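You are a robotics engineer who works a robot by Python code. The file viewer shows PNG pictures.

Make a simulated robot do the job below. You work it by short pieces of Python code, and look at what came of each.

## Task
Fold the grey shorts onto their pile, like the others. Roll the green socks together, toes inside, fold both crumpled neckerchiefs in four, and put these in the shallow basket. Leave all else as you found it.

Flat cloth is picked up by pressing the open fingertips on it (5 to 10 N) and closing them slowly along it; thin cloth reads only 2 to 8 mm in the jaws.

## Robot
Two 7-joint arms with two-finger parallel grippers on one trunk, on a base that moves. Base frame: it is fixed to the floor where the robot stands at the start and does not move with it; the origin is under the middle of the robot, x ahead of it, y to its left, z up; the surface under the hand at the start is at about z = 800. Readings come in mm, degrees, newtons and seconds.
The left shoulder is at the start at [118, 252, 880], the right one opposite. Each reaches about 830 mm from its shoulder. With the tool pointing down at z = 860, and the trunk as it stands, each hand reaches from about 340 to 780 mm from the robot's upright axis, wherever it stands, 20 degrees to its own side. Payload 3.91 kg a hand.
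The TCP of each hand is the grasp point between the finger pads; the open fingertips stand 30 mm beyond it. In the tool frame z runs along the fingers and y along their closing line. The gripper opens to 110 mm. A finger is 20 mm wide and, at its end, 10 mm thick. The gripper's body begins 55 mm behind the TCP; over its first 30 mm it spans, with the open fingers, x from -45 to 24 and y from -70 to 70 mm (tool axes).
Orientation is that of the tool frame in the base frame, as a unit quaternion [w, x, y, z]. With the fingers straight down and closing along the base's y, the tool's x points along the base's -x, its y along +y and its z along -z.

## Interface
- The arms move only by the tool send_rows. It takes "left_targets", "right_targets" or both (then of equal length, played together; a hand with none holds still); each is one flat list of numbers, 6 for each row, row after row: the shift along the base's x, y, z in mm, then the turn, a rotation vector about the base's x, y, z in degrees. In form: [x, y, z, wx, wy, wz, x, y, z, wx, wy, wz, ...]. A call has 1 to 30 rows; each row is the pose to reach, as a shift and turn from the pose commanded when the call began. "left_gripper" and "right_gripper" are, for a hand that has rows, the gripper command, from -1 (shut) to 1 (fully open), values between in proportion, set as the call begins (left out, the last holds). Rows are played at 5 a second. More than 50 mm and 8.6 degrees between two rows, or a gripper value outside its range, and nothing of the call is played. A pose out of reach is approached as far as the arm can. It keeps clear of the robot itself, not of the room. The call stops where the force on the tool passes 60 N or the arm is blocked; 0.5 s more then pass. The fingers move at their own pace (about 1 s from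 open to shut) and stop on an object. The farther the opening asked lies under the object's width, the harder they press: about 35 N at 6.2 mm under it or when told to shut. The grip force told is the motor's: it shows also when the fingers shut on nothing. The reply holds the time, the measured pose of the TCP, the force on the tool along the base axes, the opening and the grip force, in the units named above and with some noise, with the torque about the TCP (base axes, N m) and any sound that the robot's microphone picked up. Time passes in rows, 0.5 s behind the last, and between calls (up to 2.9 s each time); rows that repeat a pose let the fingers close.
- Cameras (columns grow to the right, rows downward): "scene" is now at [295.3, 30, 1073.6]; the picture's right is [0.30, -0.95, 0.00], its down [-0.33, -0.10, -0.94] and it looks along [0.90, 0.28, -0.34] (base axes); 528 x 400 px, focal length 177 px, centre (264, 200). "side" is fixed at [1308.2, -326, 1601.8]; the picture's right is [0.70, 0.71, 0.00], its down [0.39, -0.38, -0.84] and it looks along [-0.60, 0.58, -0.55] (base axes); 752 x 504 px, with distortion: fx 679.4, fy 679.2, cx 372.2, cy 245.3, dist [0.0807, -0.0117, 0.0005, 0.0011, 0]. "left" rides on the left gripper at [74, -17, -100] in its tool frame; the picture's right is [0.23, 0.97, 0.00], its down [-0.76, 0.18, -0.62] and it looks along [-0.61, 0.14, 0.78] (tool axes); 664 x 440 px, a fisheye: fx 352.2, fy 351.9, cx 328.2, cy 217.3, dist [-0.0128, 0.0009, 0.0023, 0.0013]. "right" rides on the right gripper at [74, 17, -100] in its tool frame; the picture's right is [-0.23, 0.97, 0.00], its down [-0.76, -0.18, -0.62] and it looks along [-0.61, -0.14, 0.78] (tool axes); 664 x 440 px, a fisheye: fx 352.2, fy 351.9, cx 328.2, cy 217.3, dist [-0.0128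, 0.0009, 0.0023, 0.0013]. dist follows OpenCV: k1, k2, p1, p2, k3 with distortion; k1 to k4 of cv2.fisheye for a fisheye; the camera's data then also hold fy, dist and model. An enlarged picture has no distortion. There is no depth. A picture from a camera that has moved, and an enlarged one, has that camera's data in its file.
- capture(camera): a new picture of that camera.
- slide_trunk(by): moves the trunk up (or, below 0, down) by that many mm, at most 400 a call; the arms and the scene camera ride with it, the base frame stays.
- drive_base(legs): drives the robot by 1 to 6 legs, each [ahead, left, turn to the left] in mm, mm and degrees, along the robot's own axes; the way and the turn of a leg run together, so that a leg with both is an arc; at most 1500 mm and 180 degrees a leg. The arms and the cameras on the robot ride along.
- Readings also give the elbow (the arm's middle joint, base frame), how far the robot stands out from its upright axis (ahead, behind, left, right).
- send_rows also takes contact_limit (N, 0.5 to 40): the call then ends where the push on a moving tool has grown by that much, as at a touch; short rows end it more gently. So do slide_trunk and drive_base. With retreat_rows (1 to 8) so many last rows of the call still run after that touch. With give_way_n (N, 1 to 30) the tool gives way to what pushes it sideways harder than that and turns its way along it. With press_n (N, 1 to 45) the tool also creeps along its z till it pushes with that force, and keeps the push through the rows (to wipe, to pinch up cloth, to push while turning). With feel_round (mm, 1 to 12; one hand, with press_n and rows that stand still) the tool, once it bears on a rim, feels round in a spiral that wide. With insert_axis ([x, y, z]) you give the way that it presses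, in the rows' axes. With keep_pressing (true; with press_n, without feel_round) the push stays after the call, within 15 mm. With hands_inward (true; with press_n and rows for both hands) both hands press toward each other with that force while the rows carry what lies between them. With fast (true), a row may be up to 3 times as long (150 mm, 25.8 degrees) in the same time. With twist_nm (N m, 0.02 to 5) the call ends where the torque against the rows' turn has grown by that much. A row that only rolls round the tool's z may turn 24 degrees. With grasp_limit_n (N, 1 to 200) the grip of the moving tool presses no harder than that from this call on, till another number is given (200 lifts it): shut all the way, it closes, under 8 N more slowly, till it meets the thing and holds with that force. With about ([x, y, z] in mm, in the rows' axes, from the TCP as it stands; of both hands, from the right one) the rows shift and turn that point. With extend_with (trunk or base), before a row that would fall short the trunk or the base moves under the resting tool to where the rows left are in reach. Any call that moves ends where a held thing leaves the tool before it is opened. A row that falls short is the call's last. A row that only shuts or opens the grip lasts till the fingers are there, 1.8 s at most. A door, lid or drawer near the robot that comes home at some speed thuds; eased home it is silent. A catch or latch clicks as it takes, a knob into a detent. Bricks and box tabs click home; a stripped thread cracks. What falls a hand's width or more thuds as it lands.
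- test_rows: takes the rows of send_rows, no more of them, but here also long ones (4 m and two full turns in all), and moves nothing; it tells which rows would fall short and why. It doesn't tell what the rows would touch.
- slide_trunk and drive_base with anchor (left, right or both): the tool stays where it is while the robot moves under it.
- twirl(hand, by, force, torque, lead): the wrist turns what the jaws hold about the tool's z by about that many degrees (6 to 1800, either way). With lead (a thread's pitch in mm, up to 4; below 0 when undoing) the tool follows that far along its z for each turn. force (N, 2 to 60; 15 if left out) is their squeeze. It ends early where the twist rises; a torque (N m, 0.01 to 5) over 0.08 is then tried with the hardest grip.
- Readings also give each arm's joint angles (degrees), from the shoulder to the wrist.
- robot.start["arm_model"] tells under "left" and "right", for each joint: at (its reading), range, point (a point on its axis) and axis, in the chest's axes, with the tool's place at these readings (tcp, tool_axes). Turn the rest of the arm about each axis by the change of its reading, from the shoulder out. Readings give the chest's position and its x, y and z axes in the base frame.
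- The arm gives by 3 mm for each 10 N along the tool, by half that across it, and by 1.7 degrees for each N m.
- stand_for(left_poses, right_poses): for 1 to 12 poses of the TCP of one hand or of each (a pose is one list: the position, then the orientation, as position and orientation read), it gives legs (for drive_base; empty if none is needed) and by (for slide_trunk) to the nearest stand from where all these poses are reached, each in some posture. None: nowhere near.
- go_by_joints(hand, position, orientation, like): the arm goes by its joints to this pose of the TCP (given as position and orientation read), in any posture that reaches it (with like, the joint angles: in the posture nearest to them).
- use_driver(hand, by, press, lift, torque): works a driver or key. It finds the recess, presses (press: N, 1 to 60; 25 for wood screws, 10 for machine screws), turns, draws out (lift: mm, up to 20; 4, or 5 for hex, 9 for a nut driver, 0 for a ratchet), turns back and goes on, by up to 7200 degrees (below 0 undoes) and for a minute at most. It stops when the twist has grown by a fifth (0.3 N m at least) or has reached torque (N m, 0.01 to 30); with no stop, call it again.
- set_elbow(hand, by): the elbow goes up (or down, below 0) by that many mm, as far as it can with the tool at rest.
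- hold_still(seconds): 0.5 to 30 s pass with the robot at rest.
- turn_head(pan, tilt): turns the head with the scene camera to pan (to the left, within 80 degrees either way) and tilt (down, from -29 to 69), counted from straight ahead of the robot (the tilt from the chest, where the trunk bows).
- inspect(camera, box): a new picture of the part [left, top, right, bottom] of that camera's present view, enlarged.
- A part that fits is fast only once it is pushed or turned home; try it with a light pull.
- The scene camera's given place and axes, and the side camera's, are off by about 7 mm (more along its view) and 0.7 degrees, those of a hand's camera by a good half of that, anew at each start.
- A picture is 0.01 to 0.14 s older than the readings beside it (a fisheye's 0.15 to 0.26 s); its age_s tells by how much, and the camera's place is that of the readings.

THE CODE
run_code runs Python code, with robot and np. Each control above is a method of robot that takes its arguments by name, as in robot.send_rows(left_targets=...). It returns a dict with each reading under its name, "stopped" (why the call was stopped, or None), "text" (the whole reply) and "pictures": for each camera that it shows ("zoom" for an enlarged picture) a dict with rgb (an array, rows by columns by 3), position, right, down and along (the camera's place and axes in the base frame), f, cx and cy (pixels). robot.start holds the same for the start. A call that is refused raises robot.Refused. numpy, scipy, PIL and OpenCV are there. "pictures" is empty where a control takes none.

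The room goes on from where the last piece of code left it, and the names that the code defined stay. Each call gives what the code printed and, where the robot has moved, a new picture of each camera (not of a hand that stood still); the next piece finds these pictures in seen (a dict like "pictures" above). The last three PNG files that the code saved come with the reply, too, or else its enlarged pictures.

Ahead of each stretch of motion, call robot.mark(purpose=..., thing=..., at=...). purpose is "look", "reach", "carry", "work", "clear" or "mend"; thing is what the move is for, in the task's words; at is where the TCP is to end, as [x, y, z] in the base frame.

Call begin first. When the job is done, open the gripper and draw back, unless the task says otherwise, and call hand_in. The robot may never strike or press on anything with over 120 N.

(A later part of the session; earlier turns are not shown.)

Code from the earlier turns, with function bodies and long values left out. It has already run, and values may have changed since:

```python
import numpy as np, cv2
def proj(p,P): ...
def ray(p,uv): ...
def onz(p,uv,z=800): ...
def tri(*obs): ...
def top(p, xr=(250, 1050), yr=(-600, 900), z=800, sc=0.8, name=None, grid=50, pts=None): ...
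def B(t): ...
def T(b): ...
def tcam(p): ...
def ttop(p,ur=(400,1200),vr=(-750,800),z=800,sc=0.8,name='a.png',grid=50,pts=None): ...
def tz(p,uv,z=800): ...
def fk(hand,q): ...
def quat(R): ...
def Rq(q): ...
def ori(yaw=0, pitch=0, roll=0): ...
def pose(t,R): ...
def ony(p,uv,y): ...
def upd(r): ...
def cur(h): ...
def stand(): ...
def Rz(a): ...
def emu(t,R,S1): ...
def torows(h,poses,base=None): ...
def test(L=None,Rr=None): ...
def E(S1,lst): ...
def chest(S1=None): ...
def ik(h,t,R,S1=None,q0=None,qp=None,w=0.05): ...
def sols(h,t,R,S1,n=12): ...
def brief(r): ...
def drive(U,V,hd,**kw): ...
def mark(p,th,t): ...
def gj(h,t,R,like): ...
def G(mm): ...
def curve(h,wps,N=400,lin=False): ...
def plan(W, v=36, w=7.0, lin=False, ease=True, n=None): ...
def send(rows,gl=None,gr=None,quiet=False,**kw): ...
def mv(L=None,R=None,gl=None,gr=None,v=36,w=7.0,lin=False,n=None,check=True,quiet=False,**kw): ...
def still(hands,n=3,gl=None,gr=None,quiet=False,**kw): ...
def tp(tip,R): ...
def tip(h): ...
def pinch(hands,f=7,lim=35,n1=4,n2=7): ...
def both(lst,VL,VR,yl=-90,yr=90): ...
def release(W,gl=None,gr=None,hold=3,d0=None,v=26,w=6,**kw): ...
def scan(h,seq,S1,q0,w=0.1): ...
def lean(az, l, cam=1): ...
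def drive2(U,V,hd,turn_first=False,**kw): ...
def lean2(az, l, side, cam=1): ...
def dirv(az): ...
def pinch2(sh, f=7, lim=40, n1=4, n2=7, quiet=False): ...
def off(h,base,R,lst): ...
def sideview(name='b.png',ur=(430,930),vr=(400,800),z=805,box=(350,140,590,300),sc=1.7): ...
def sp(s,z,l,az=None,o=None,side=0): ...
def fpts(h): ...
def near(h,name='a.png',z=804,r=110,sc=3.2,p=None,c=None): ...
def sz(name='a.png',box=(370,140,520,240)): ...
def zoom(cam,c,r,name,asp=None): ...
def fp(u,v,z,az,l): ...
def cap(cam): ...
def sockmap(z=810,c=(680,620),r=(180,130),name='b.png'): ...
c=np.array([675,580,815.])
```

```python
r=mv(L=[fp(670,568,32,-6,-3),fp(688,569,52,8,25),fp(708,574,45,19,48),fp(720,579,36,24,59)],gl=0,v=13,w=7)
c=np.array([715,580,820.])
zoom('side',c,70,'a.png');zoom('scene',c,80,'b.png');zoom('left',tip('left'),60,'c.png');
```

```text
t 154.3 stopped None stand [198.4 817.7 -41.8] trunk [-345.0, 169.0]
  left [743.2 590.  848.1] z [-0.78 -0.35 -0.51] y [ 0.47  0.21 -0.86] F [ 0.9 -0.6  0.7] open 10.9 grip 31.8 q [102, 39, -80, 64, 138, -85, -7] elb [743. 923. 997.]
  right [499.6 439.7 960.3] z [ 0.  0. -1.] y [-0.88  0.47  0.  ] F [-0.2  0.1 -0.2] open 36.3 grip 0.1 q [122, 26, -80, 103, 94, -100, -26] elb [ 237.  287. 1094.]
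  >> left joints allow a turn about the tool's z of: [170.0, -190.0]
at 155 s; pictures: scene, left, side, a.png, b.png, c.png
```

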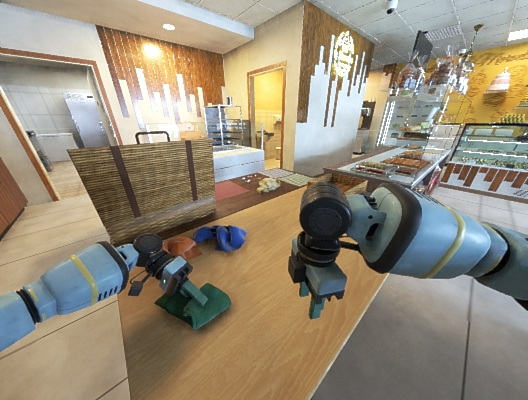

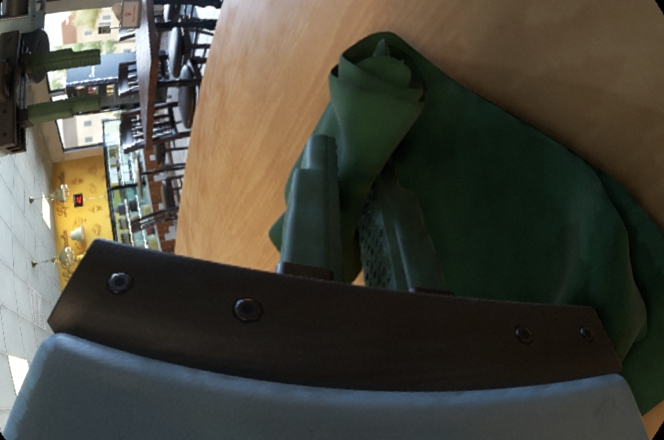

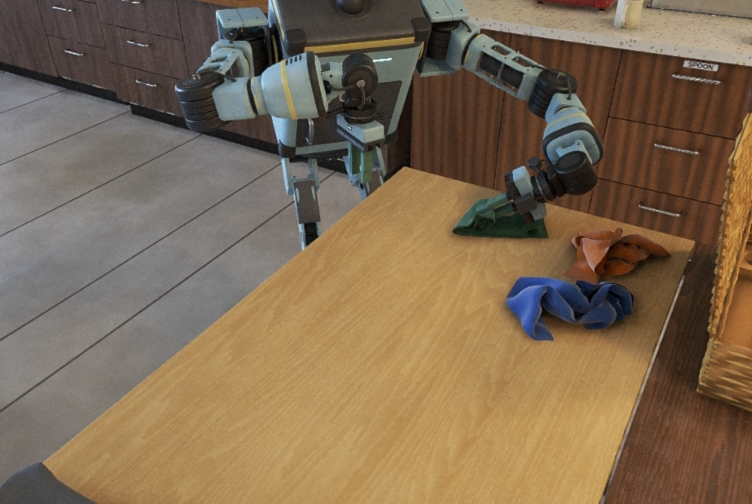

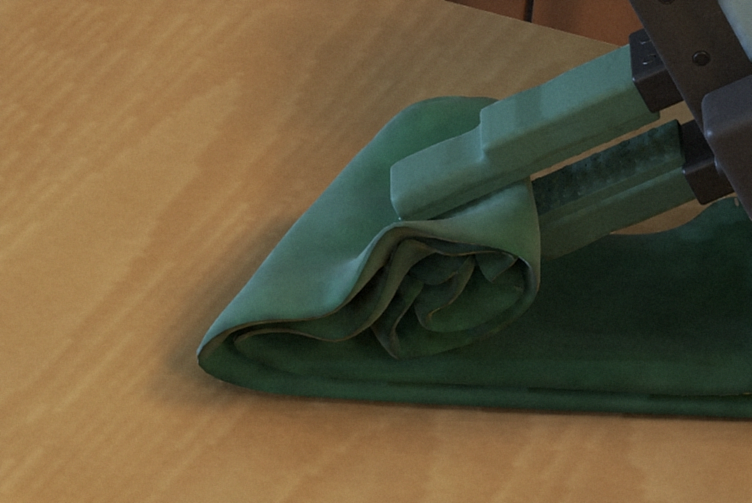

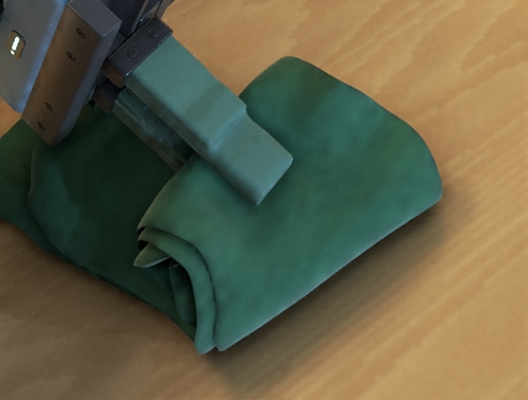

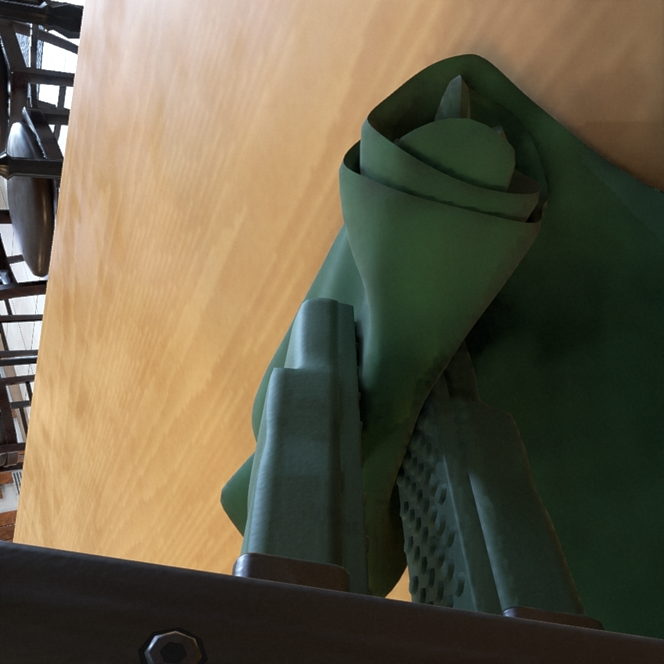

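```python
mark('clear','green socks',[700,572,935])
d=dirv(24)
r=release({'left':[fp(720+36*d[0],579+36*d[1],46,24,59),fp(720+52*d[0],579+52*d[1],72,24,48),fp(705,575,108,22,-8)]},gl=28,hold=2,v=20,w=8)
c=np.array([720,580,815.])
zoom('side',c,70,'a.png');zoom('scene',c,80,'c.png');sockmap(z=818,c=(740,590),r=(130,130))
```

```text
t 158.5 stopped None stand [198.4 817.7 -41.8] trunk [-345.0, 169.0]
  left [700.9 573.7 937.2] z [ 0.13  0.05 -0.99] y [0.92 0.37 0.14] F [-0.1  0.  -0.4] open 27.7 grip 0.1 q [135, 30, -101, 96, 95, -90, 39] elb [ 736.  866. 1147.]
  right [499.6 439.8 960.2] z [ 0.  0. -1.] y [-0.88  0.47  0.  ] F [-0.4  0.1 -0.2] open 36.3 grip 0.0 q [122, 26, -80, 103, 94, -100, -26] elb [ 237.  287. 1093.]
  >> left joints allow a turn about the tool's z of: [210.0, -130.0]
at 158 s; pictures: scene, left, side, a.png, c.png, b.png
```

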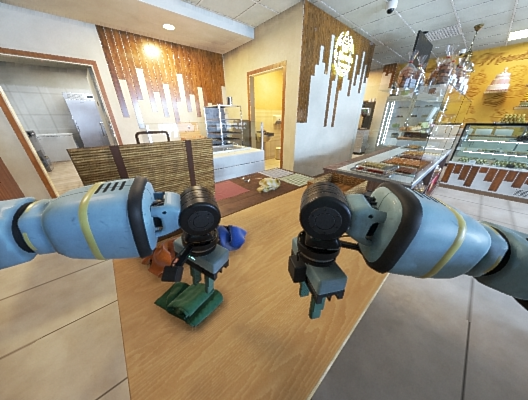

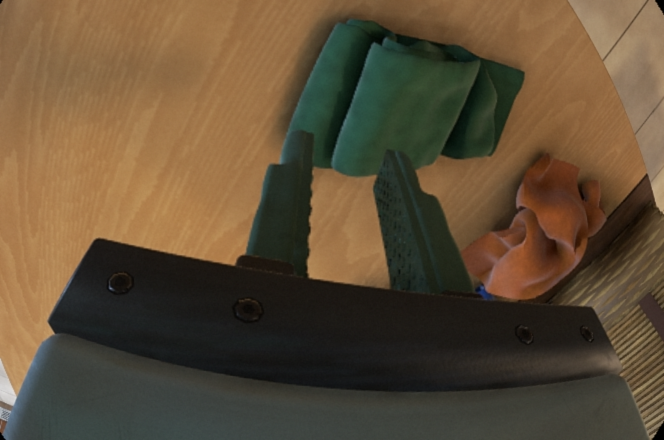

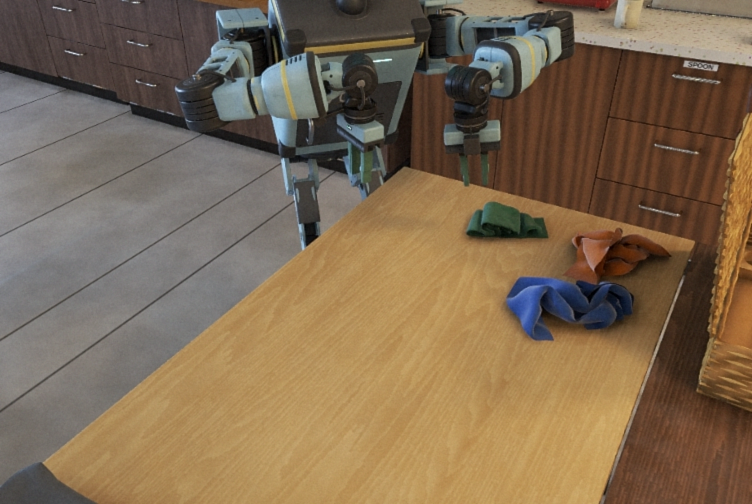

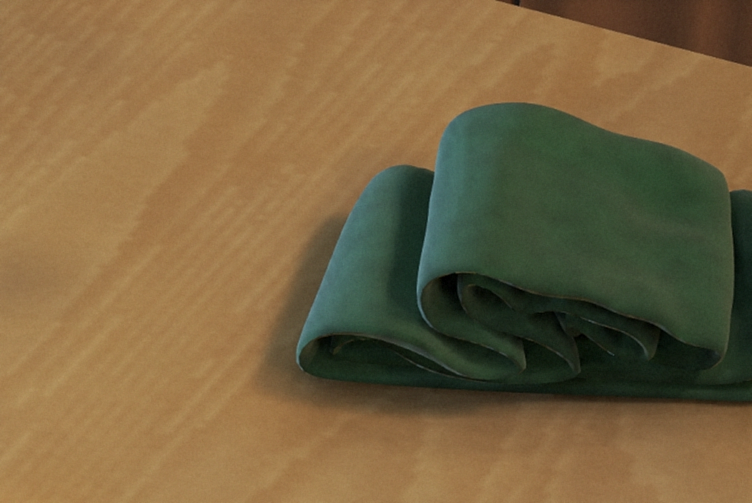

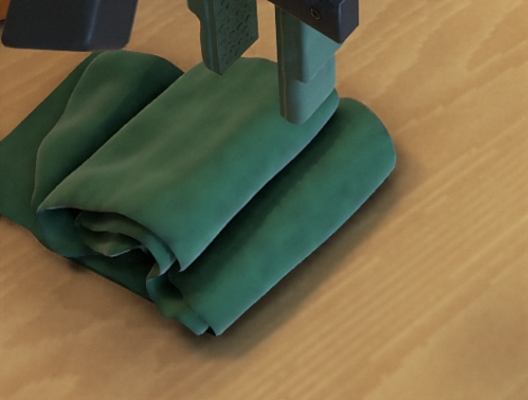

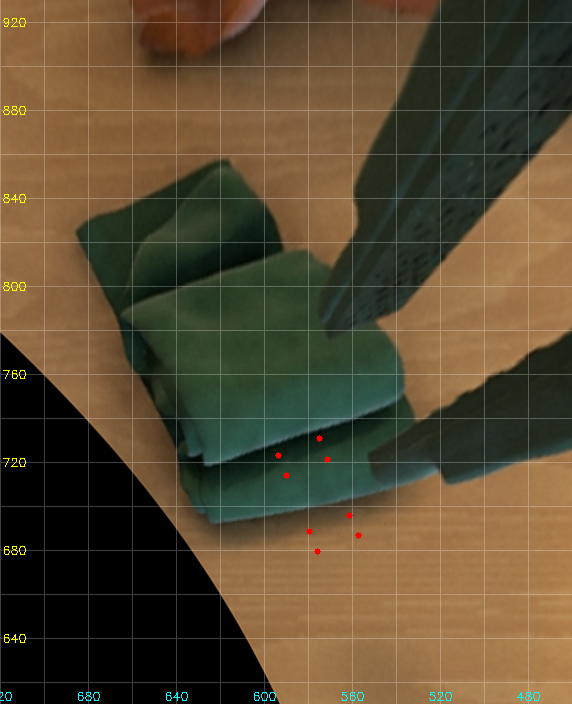

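```python
mark('mend','green socks',[752,597,848])
r=mv(L=[fp(744,594,62,23,0),fp(751,596,18,23,3)],gl=56,v=20)
c=np.array([755,595,820.])
zoom('side',c,70,'a.png');zoom('left',tip('left'),60,'c.png');
```

```text
t 160.6 stopped None stand [198.4 817.6 -41.8] trunk [-345.0, 169.0]
  left [752.2 596.3 848.9] z [-0.05 -0.02 -1.  ] y [ 0.92  0.39 -0.05] F [-0.  -0.1  0.8] open 55.8 grip 0.1 q [124, 38, -101, 90, 95, -79, 26] elb [ 752.  903. 1089.]
  right [499.5 439.7 960.1] z [ 0.  0. -1.] y [-0.88  0.47  0.  ] F [-0.2 -0.1 -0.2] open 36.3 grip 0.1 q [122, 26, -80, 103, 94, -100, -26] elb [ 237.  287. 1094.]
  >> left joints allow a turn about the tool's z of: [190.0, -140.0]
at 161 s; pictures: scene, left, side, a.png, c.png
```

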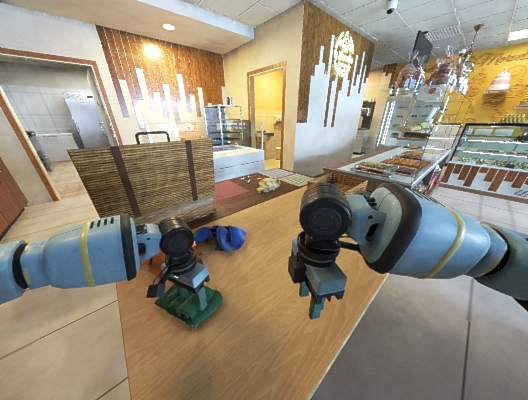

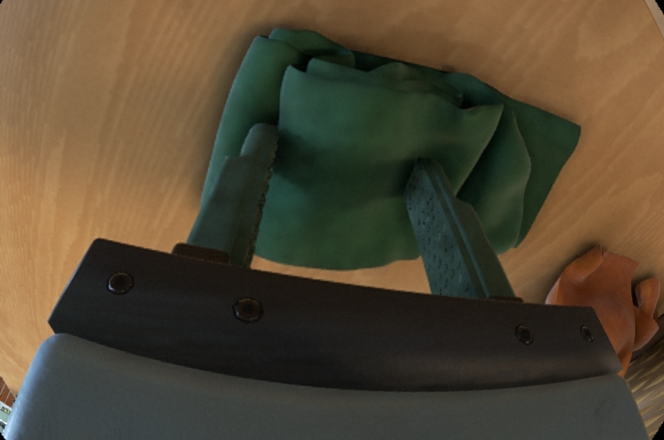

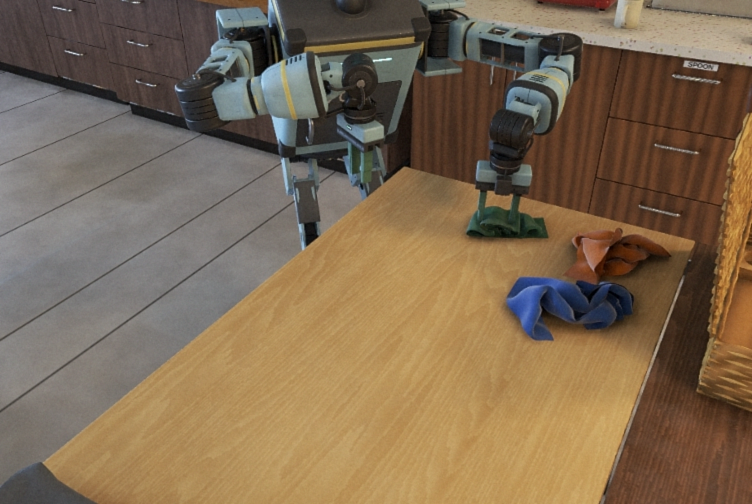

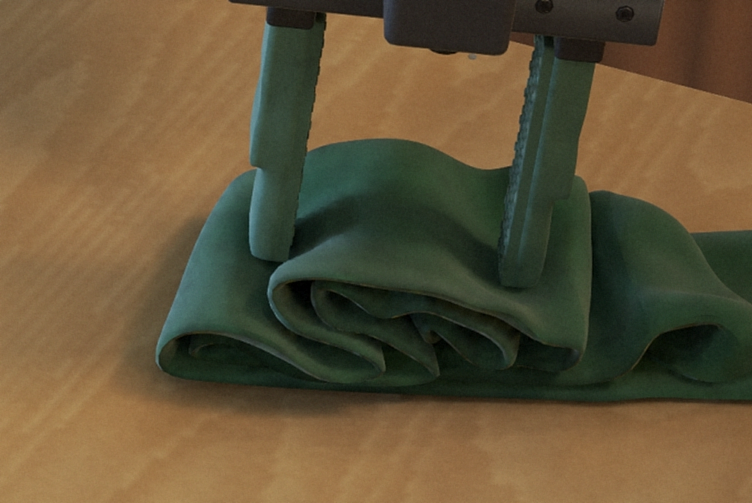

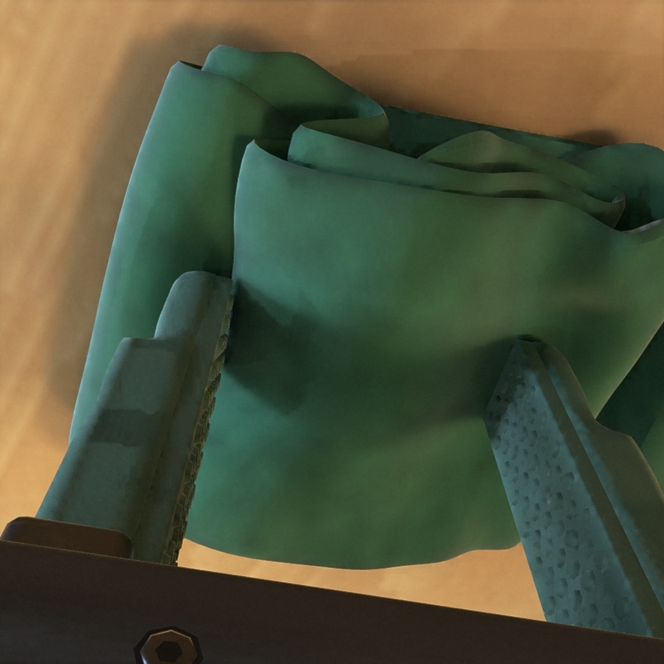

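```python
def closemove(h,shift,n=7,lim=40,k=3,g=0):
    t,R=cur(h);rows={h:[(t+np.asarray(shift,float)*min(1,(i+1)/k),R) for i in range(n)]}
    return send(rows,gl=g if h=='left' else None,gr=g if h=='right' else None,grasp_limit_n=lim)
r=closemove('left',18*dirv(23)+[0,0,-3])
zoom('side',c,70,'a.png');zoom('left',tip('left'),60,'c.png');
```

```text
t 162.9 stopped None stand [198.4 817.6 -41.8] trunk [-345.0, 169.0]
  left [769.4 603.3 846.1] z [-0.05 -0.02 -1.  ] y [ 0.92  0.39 -0.06] F [0.4 0.2 1.8] open 10.2 grip 33.6 q [123, 39, -101, 88, 95, -79, 23] elb [ 753.  911. 1085.]
  right [499.5 439.8 960.3] z [ 0.  0. -1.] y [-0.88  0.47  0.  ] F [-0.2 -0.1 -0.1] open 36.3 grip 0.1 q [122, 26, -80, 103, 94, -100, -26] elb [ 237.  287. 1094.]
  >> left joints allow a turn about the tool's z of: [190.0, -150.0]
at 163 s; pictures: scene, left, side, a.png, c.png
```

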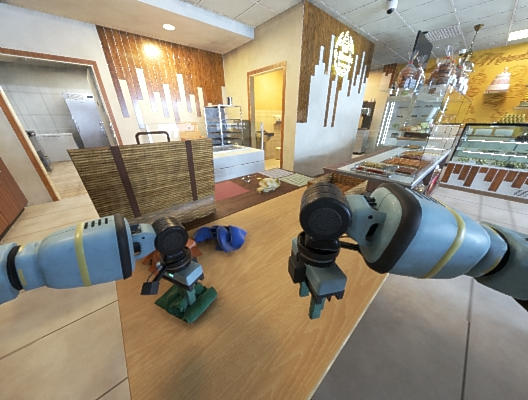

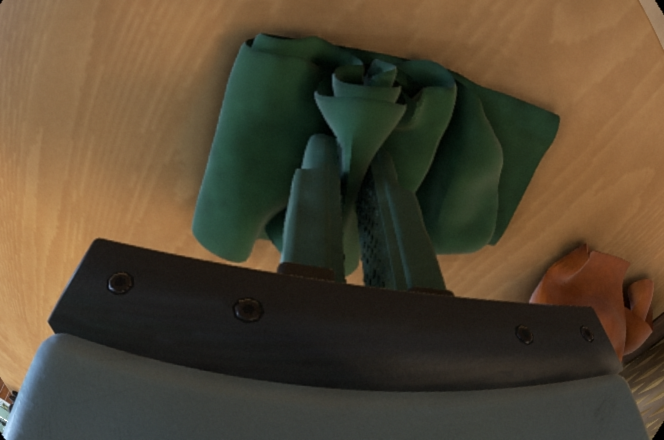

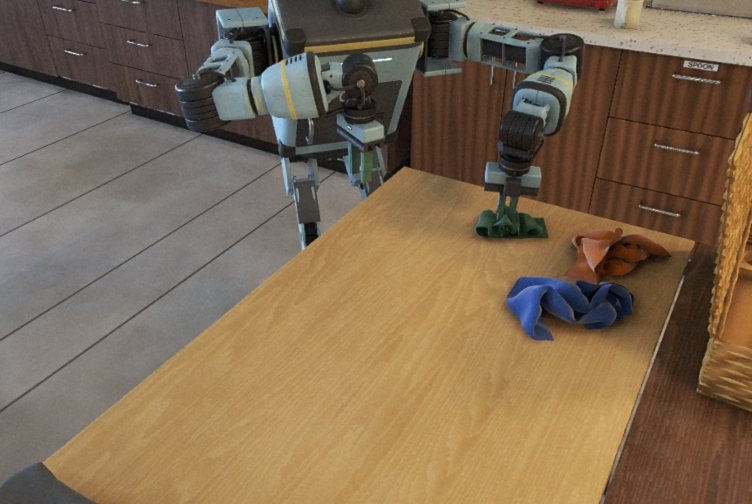

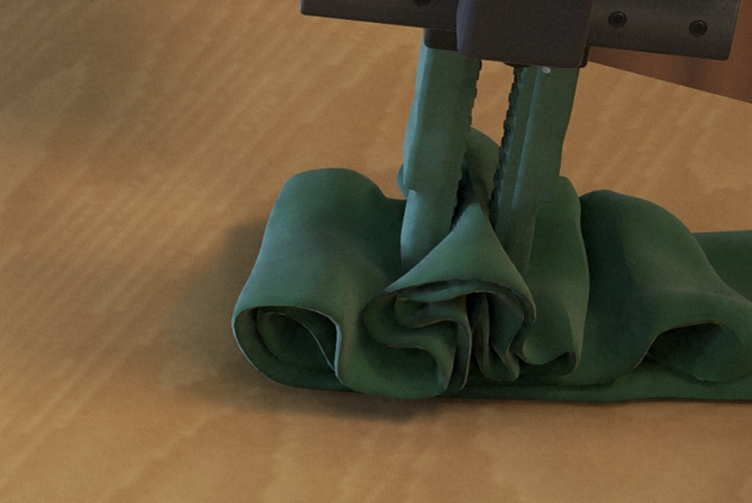

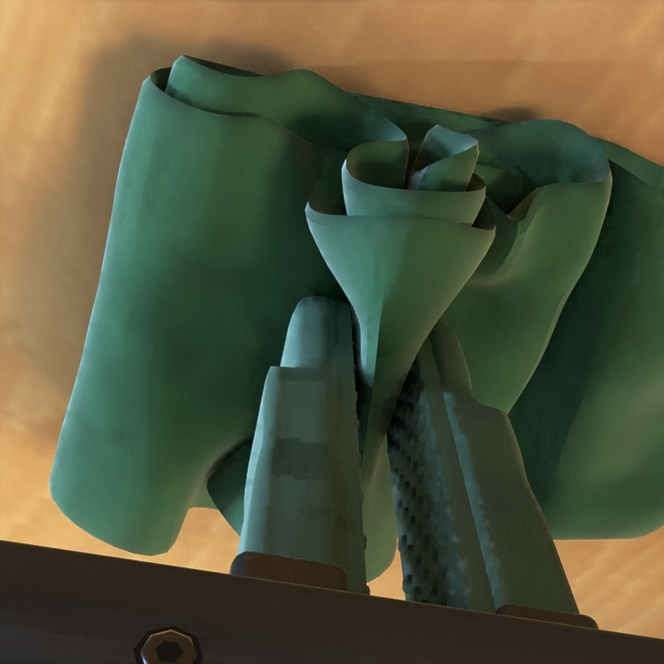

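```python
O2=np.array([768,602,800.])
def q2(s,z,l,az=24): return tp(O2+s*dirv(az)+[0,0,z],lean(az,l))
r=mv(L=[q2(-6,42,14),q2(-42,74,36),q2(-76,66,54)],gl=0,v=14,w=7)
c=O2-60*dirv(24)+[0,0,35]
zoom('side',c,75,'a.png');zoom('left',tip('left'),60,'c.png');
```

```text
t 169.2 stopped None stand [198.4 817.6 -41.8] trunk [-345.0, 169.0]
  left [721.5 581.8 883.1] z [-0.74 -0.32 -0.59] y [ 0.54  0.25 -0.81] F [ 0.8 -0.7  0.2] open 9.9 grip 32.3 q [108, 41, -82, 74, 135, -81, 2] elb [ 750.  930. 1022.]
  right [499.6 439.7 960.2] z [ 0.  0. -1.] y [-0.88  0.47  0.  ] F [-0.4  0.  -0.1] open 36.3 grip 0.0 q [122, 26, -80, 103, 94, -100, -26] elb [ 237.  287. 1094.]
  >> left joints allow a turn about the tool's z of: [180.0, -180.0]
at 169 s; pictures: scene, left, side, a.png, c.png
```

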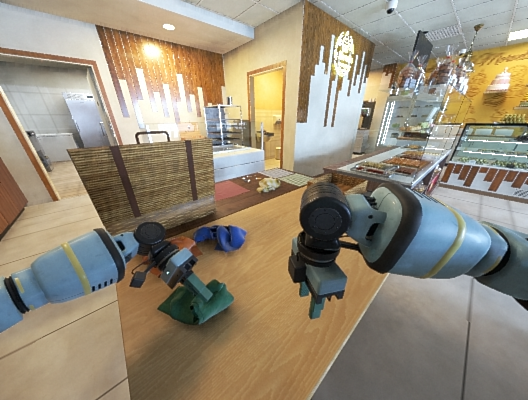

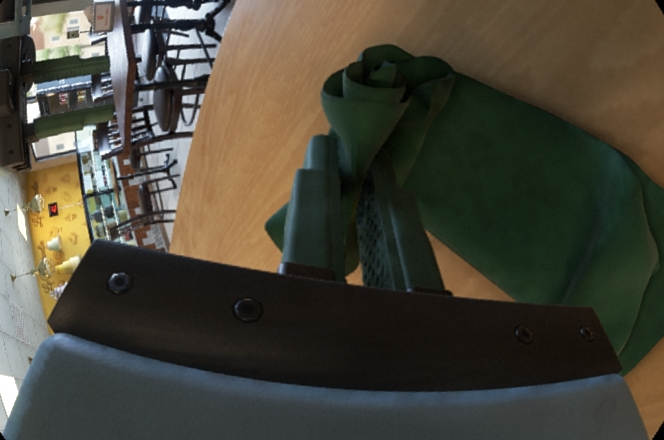

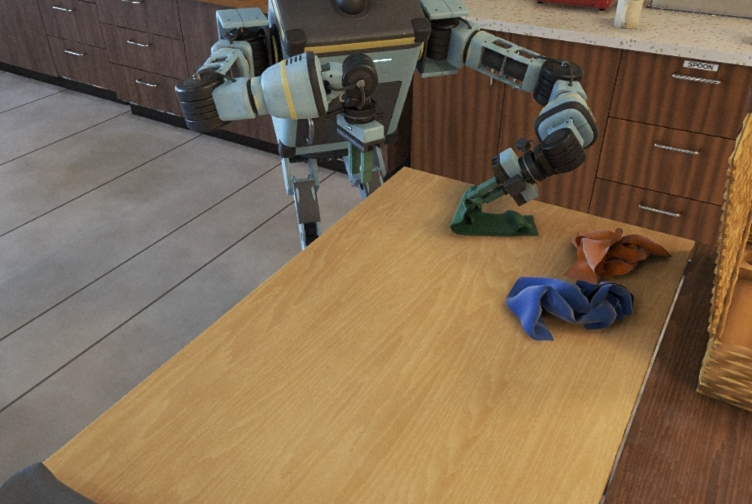

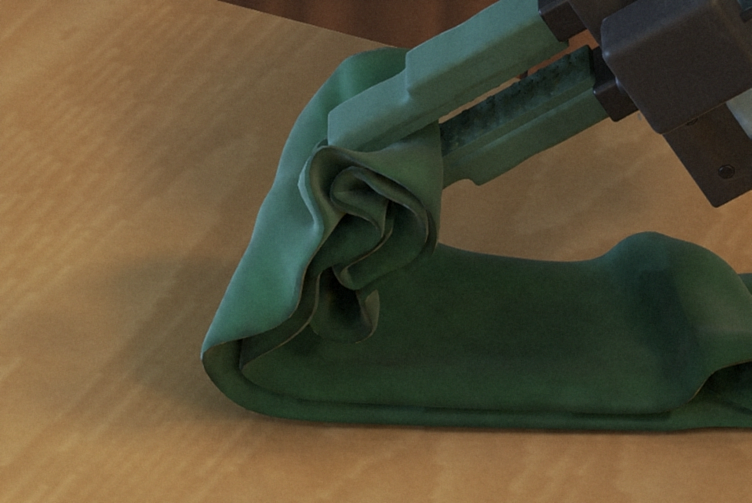

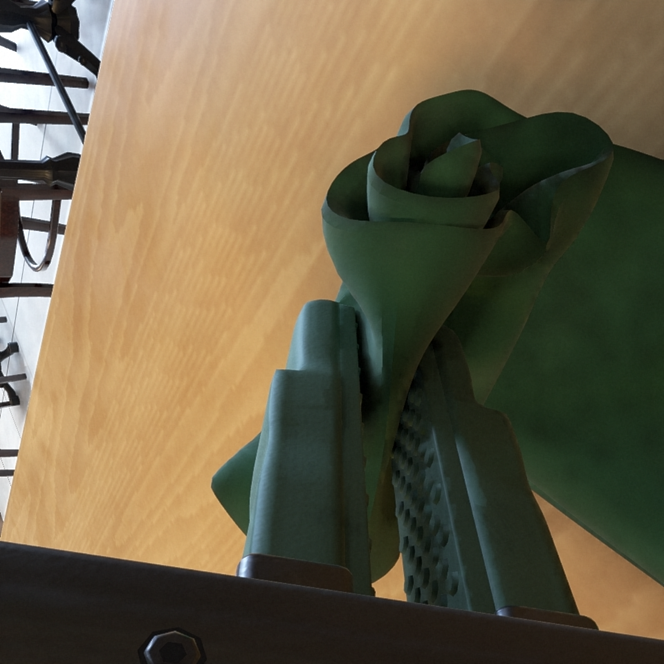

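```python
mark('work','green socks',q2(-44,36,60)[0])
r=mv(L=[q2(-72,48,60),q2(-56,39,61),q2(-44,36,61)],v=10,w=7,quiet=True)
zoom('side',c,75,'b.png')
mark('clear','green socks',q2(-10,50,58)[0])
rows={'left':[q2(-43,39,61),q2(-41,42,61),q2(-40,43,61),q2(-40,43,61),q2(-34,43,61),q2(-22,44,60),q2(-10,47,59),q2(-2,54,57)]}
r=send(rows,gl=54)
zoom('side',c,75,'a.png');zoom('left',tip('left'),70,'c.png');
```

```text
t 173.6 stopped None stand [198.4 817.6 -41.8] trunk [-345.0, 169.0]
  left [788.3 610.9 870.7] z [-0.77 -0.34 -0.54] y [ 0.5   0.22 -0.84] F [ 0.9 -0.6  0.6] open 53.5 grip 0.1 q [106, 39, -81, 56, 137, -93, -10] elb [ 748.  918. 1015.]
  right [499.6 439.7 960.2] z [ 0.  0. -1.] y [-0.88  0.47  0.  ] F [-0.4 -0.1 -0.1] open 36.3 grip 0.1 q [122, 26, -80, 103, 94, -100, -26] elb [ 237.  287. 1093.]
  >> left joints allow a turn about the tool's z of: [170.0, -190.0]
at 174 s; pictures: scene, left, side, b.png, a.png, c.png
```

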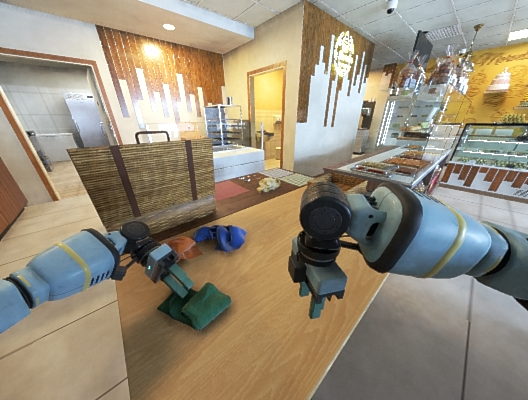

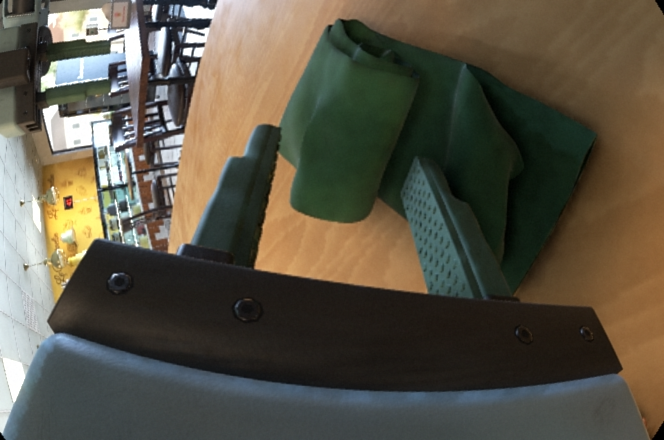

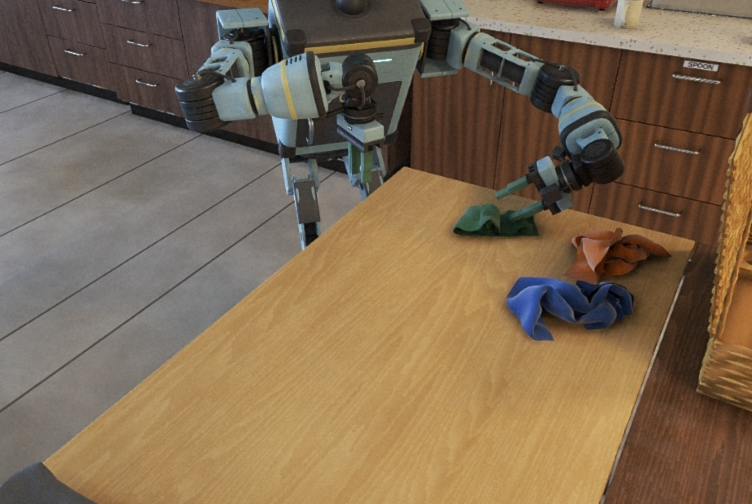

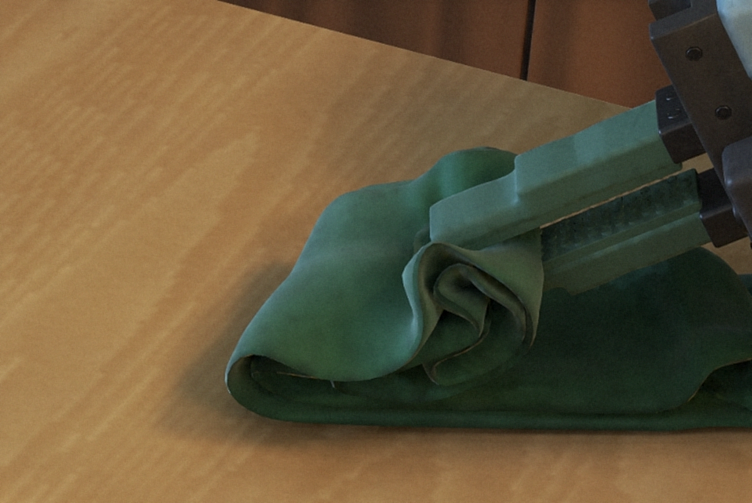

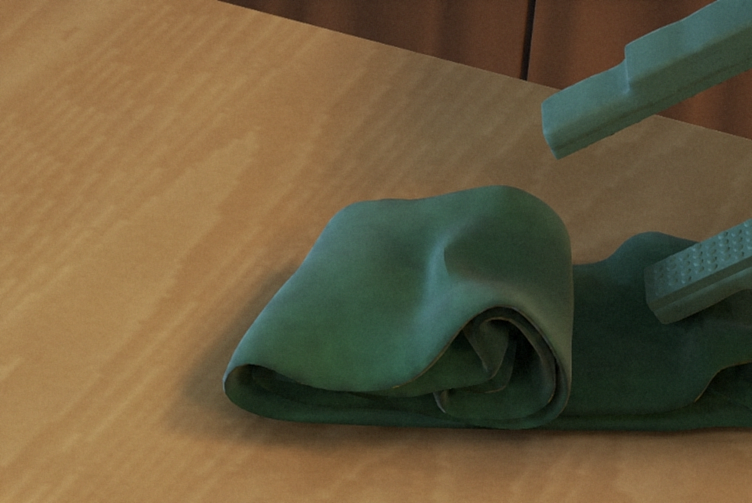

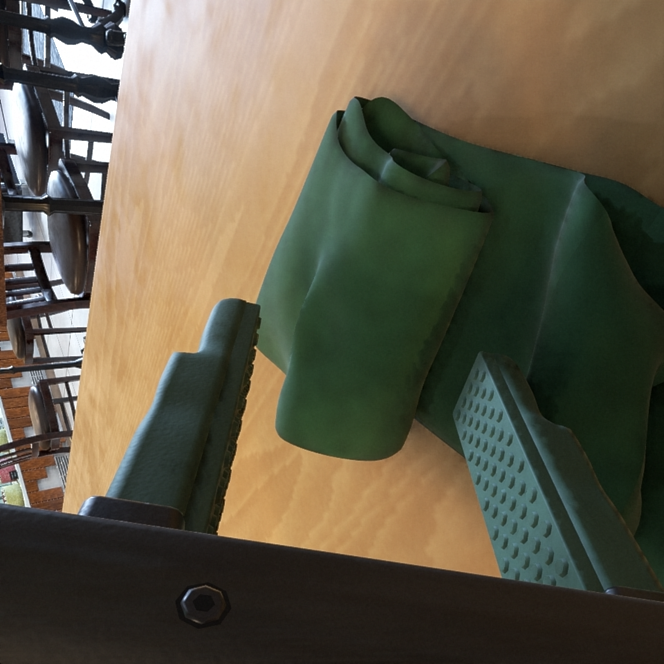

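```python
mark('reach','green socks',[700,572,925])
r=mv(L=[q2(-12,88,35),q2(-72,92,-12)],v=22,w=8,gl=60)
c=np.array([720,580,820.])
zoom('side',c,70,'a.png');zoom('scene',c,80,'c.png');sockmap(z=818,c=(740,590),r=(130,130))
```

```text
t 176.3 stopped None stand [198.4 817.7 -41.8] trunk [-345.0, 169.0]
  left [697.2 570.6 921.9] z [ 0.19  0.08 -0.98] y [0.89 0.4  0.21] F [-0.  -0.1 -0.3] open 59.4 grip 0.0 q [133, 28, -102, 97, 91, -91, 44] elb [ 733.  852. 1143.]
  right [499.8 439.9 960.2] z [ 0.  0. -1.] y [-0.88  0.47  0.  ] F [-0.2 -0.  -0.2] open 36.3 grip 0.1 q [122, 26, -80, 103, 94, -100, -26] elb [ 237.  288. 1095.]
  >> left joints allow a turn about the tool's z of: [210.0, -130.0]
at 176 s; pictures: scene, left, side, a.png, c.png, b.png
```

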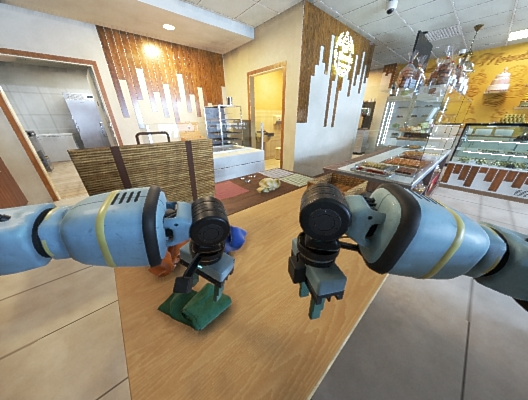

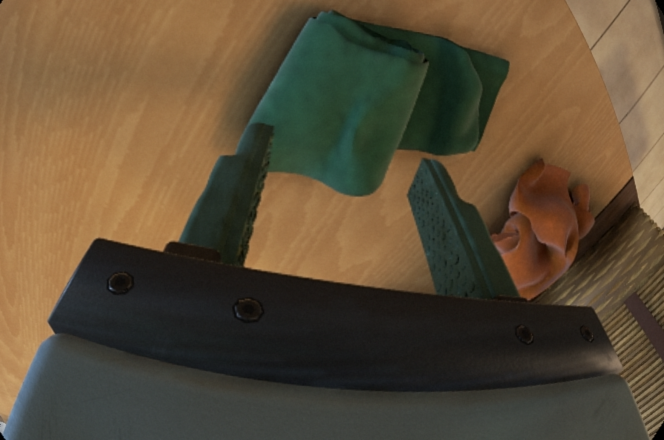

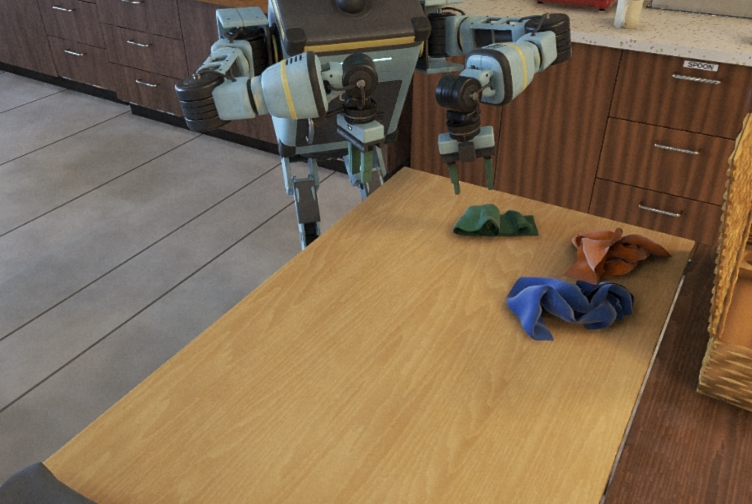

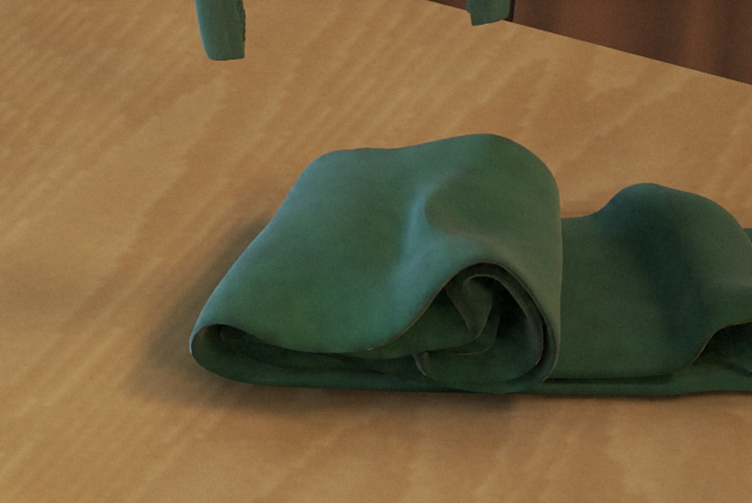

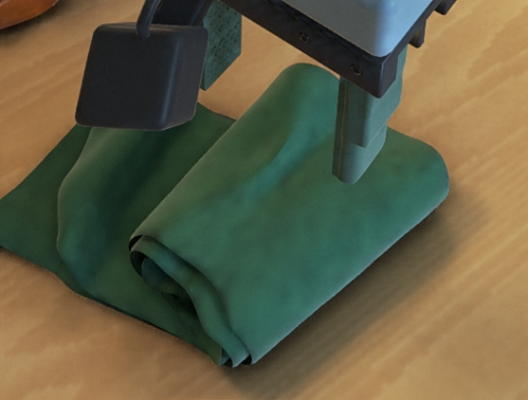

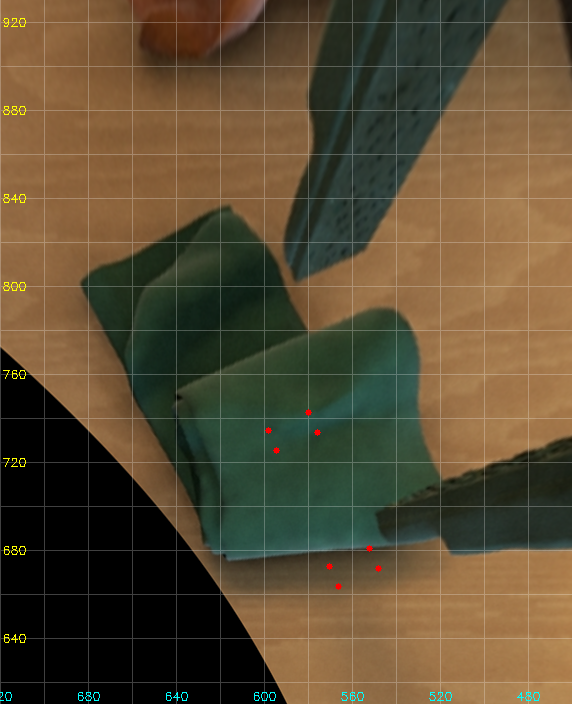

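```python
mark('reach','green socks',[726,582,847])
r=mv(L=[fp(726,582,58,21,-10),fp(730,584,19,21,-10)],gl=48,v=18,quiet=True)
zoom('side',c,70,'b.png')
mark('work','green socks',[775,615,855])
r=closemove('left',10*dirv(21)+[0,0,-2])
zoom('side',c,70,'a.png');zoom('left',tip('left'),60,'c.png');print(tip('left'))
```

```text
t 179.8 stopped None stand [198.4 817.6 -41.8] trunk [-345.0, 169.0]
  left [734.2 584.8 847.7] z [ 0.16  0.06 -0.99] y [0.92 0.36 0.17] F [-1.  -0.3  2.6] open 9.6 grip 35.1 q [128, 31, -107, 94, 86, -82, 36] elb [ 743.  870. 1106.]
  right [499.5 439.8 960.5] z [ 0.  0. -1.] y [-0.88  0.47  0.  ] F [-0.3 -0.  -0.1] open 36.3 grip 0.1 q [122, 26, -80, 103, 94, -100, -26] elb [ 238.  287. 1093.]
  >> left joints allow a turn about the tool's z of: [200.0, -130.0]
[738.94313094 586.71567436 818.14268191]
at 180 s; pictures: scene, left, side, b.png, a.png, c.png
```

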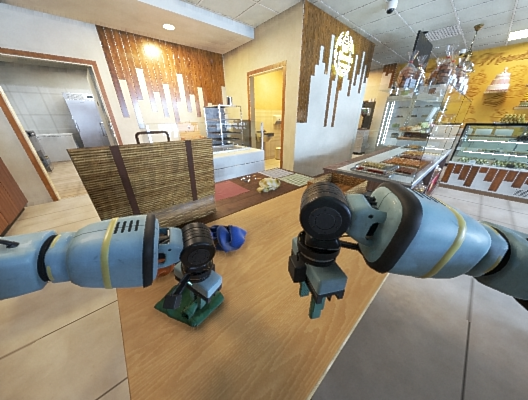

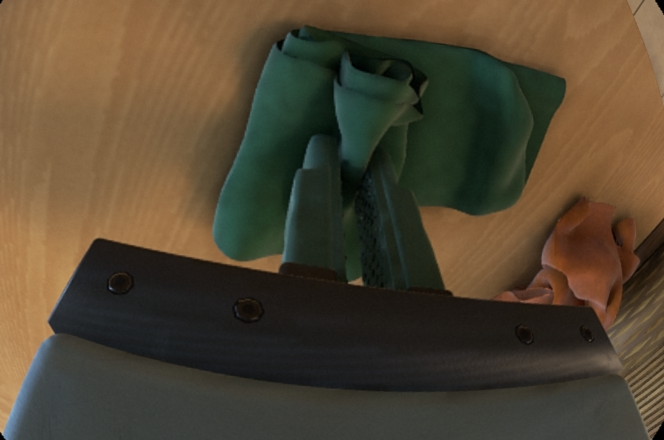

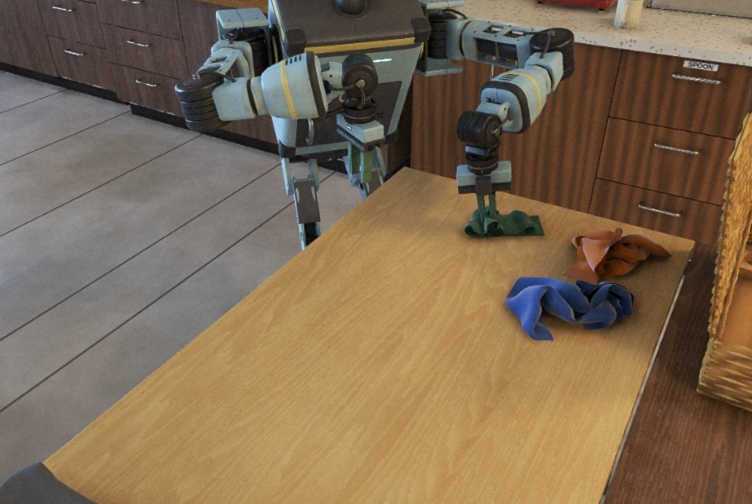

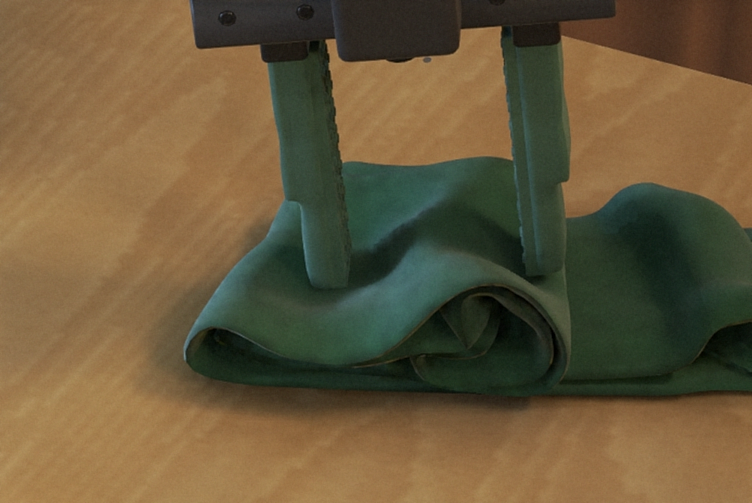

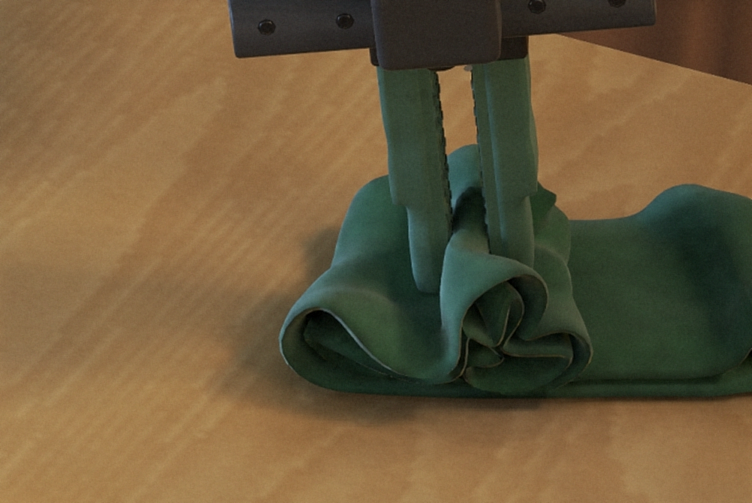

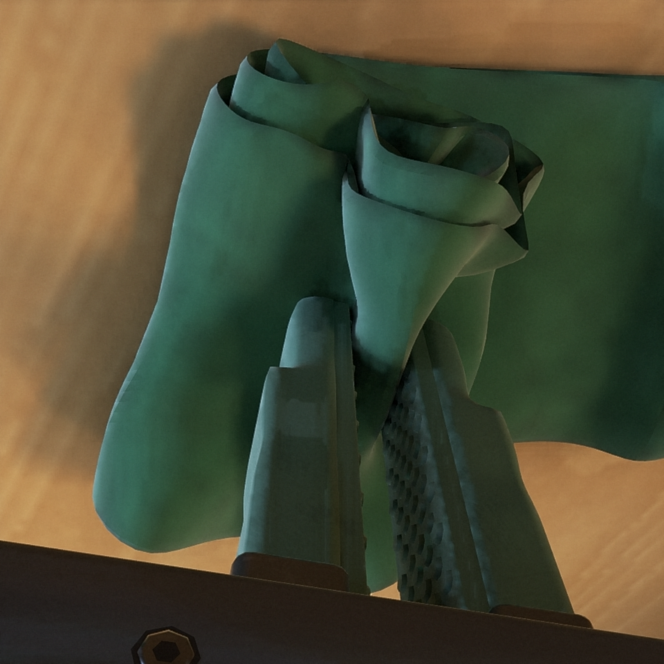

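```python
O2=tip('left')*[1,1,0]+[0,0,800]
def q2(s,z,l,az=29,side=14): return tp(O2+s*dirv(28)+side*dirv(118)+[0,0,z],lean(az,l))
r=mv(L=[q2(-4,38,5,23,3),q2(-24,58,30,27,10),q2(-42,52,54),q2(-36,41,61),q2(-26,37,61)],gl=0,v=12,w=7)
c=np.array([725,590,820.])
zoom('side',c,70,'a.png');zoom('scene',c,80,'b.png');zoom('left',tip('left'),60,'c.png');
```

```text
t 186.2 stopped None stand [198.4 817.6 -41.8] trunk [-345.0, 169.0]
  left [732.6 600.2 850.1] z [-0.76 -0.42 -0.49] y [ 0.43  0.24 -0.87] F [ 1.  -1.   0.6] open 8.6 grip 31.4 q [102, 45, -82, 73, 140, -78, -4] elb [ 746.  954. 1000.]
  right [499.7 439.9 960.1] z [ 0.  0. -1.] y [-0.88  0.47  0.  ] F [-0.3 -0.1 -0.3] open 36.3 grip 0.0 q [122, 26, -80, 103, 94, -100, -26] elb [ 237.  287. 1094.]
  >> left joints allow a turn about the tool's z of: [180.0, -190.0]
at 187 s; pictures: scene, left, side, a.png, b.png, c.png
```

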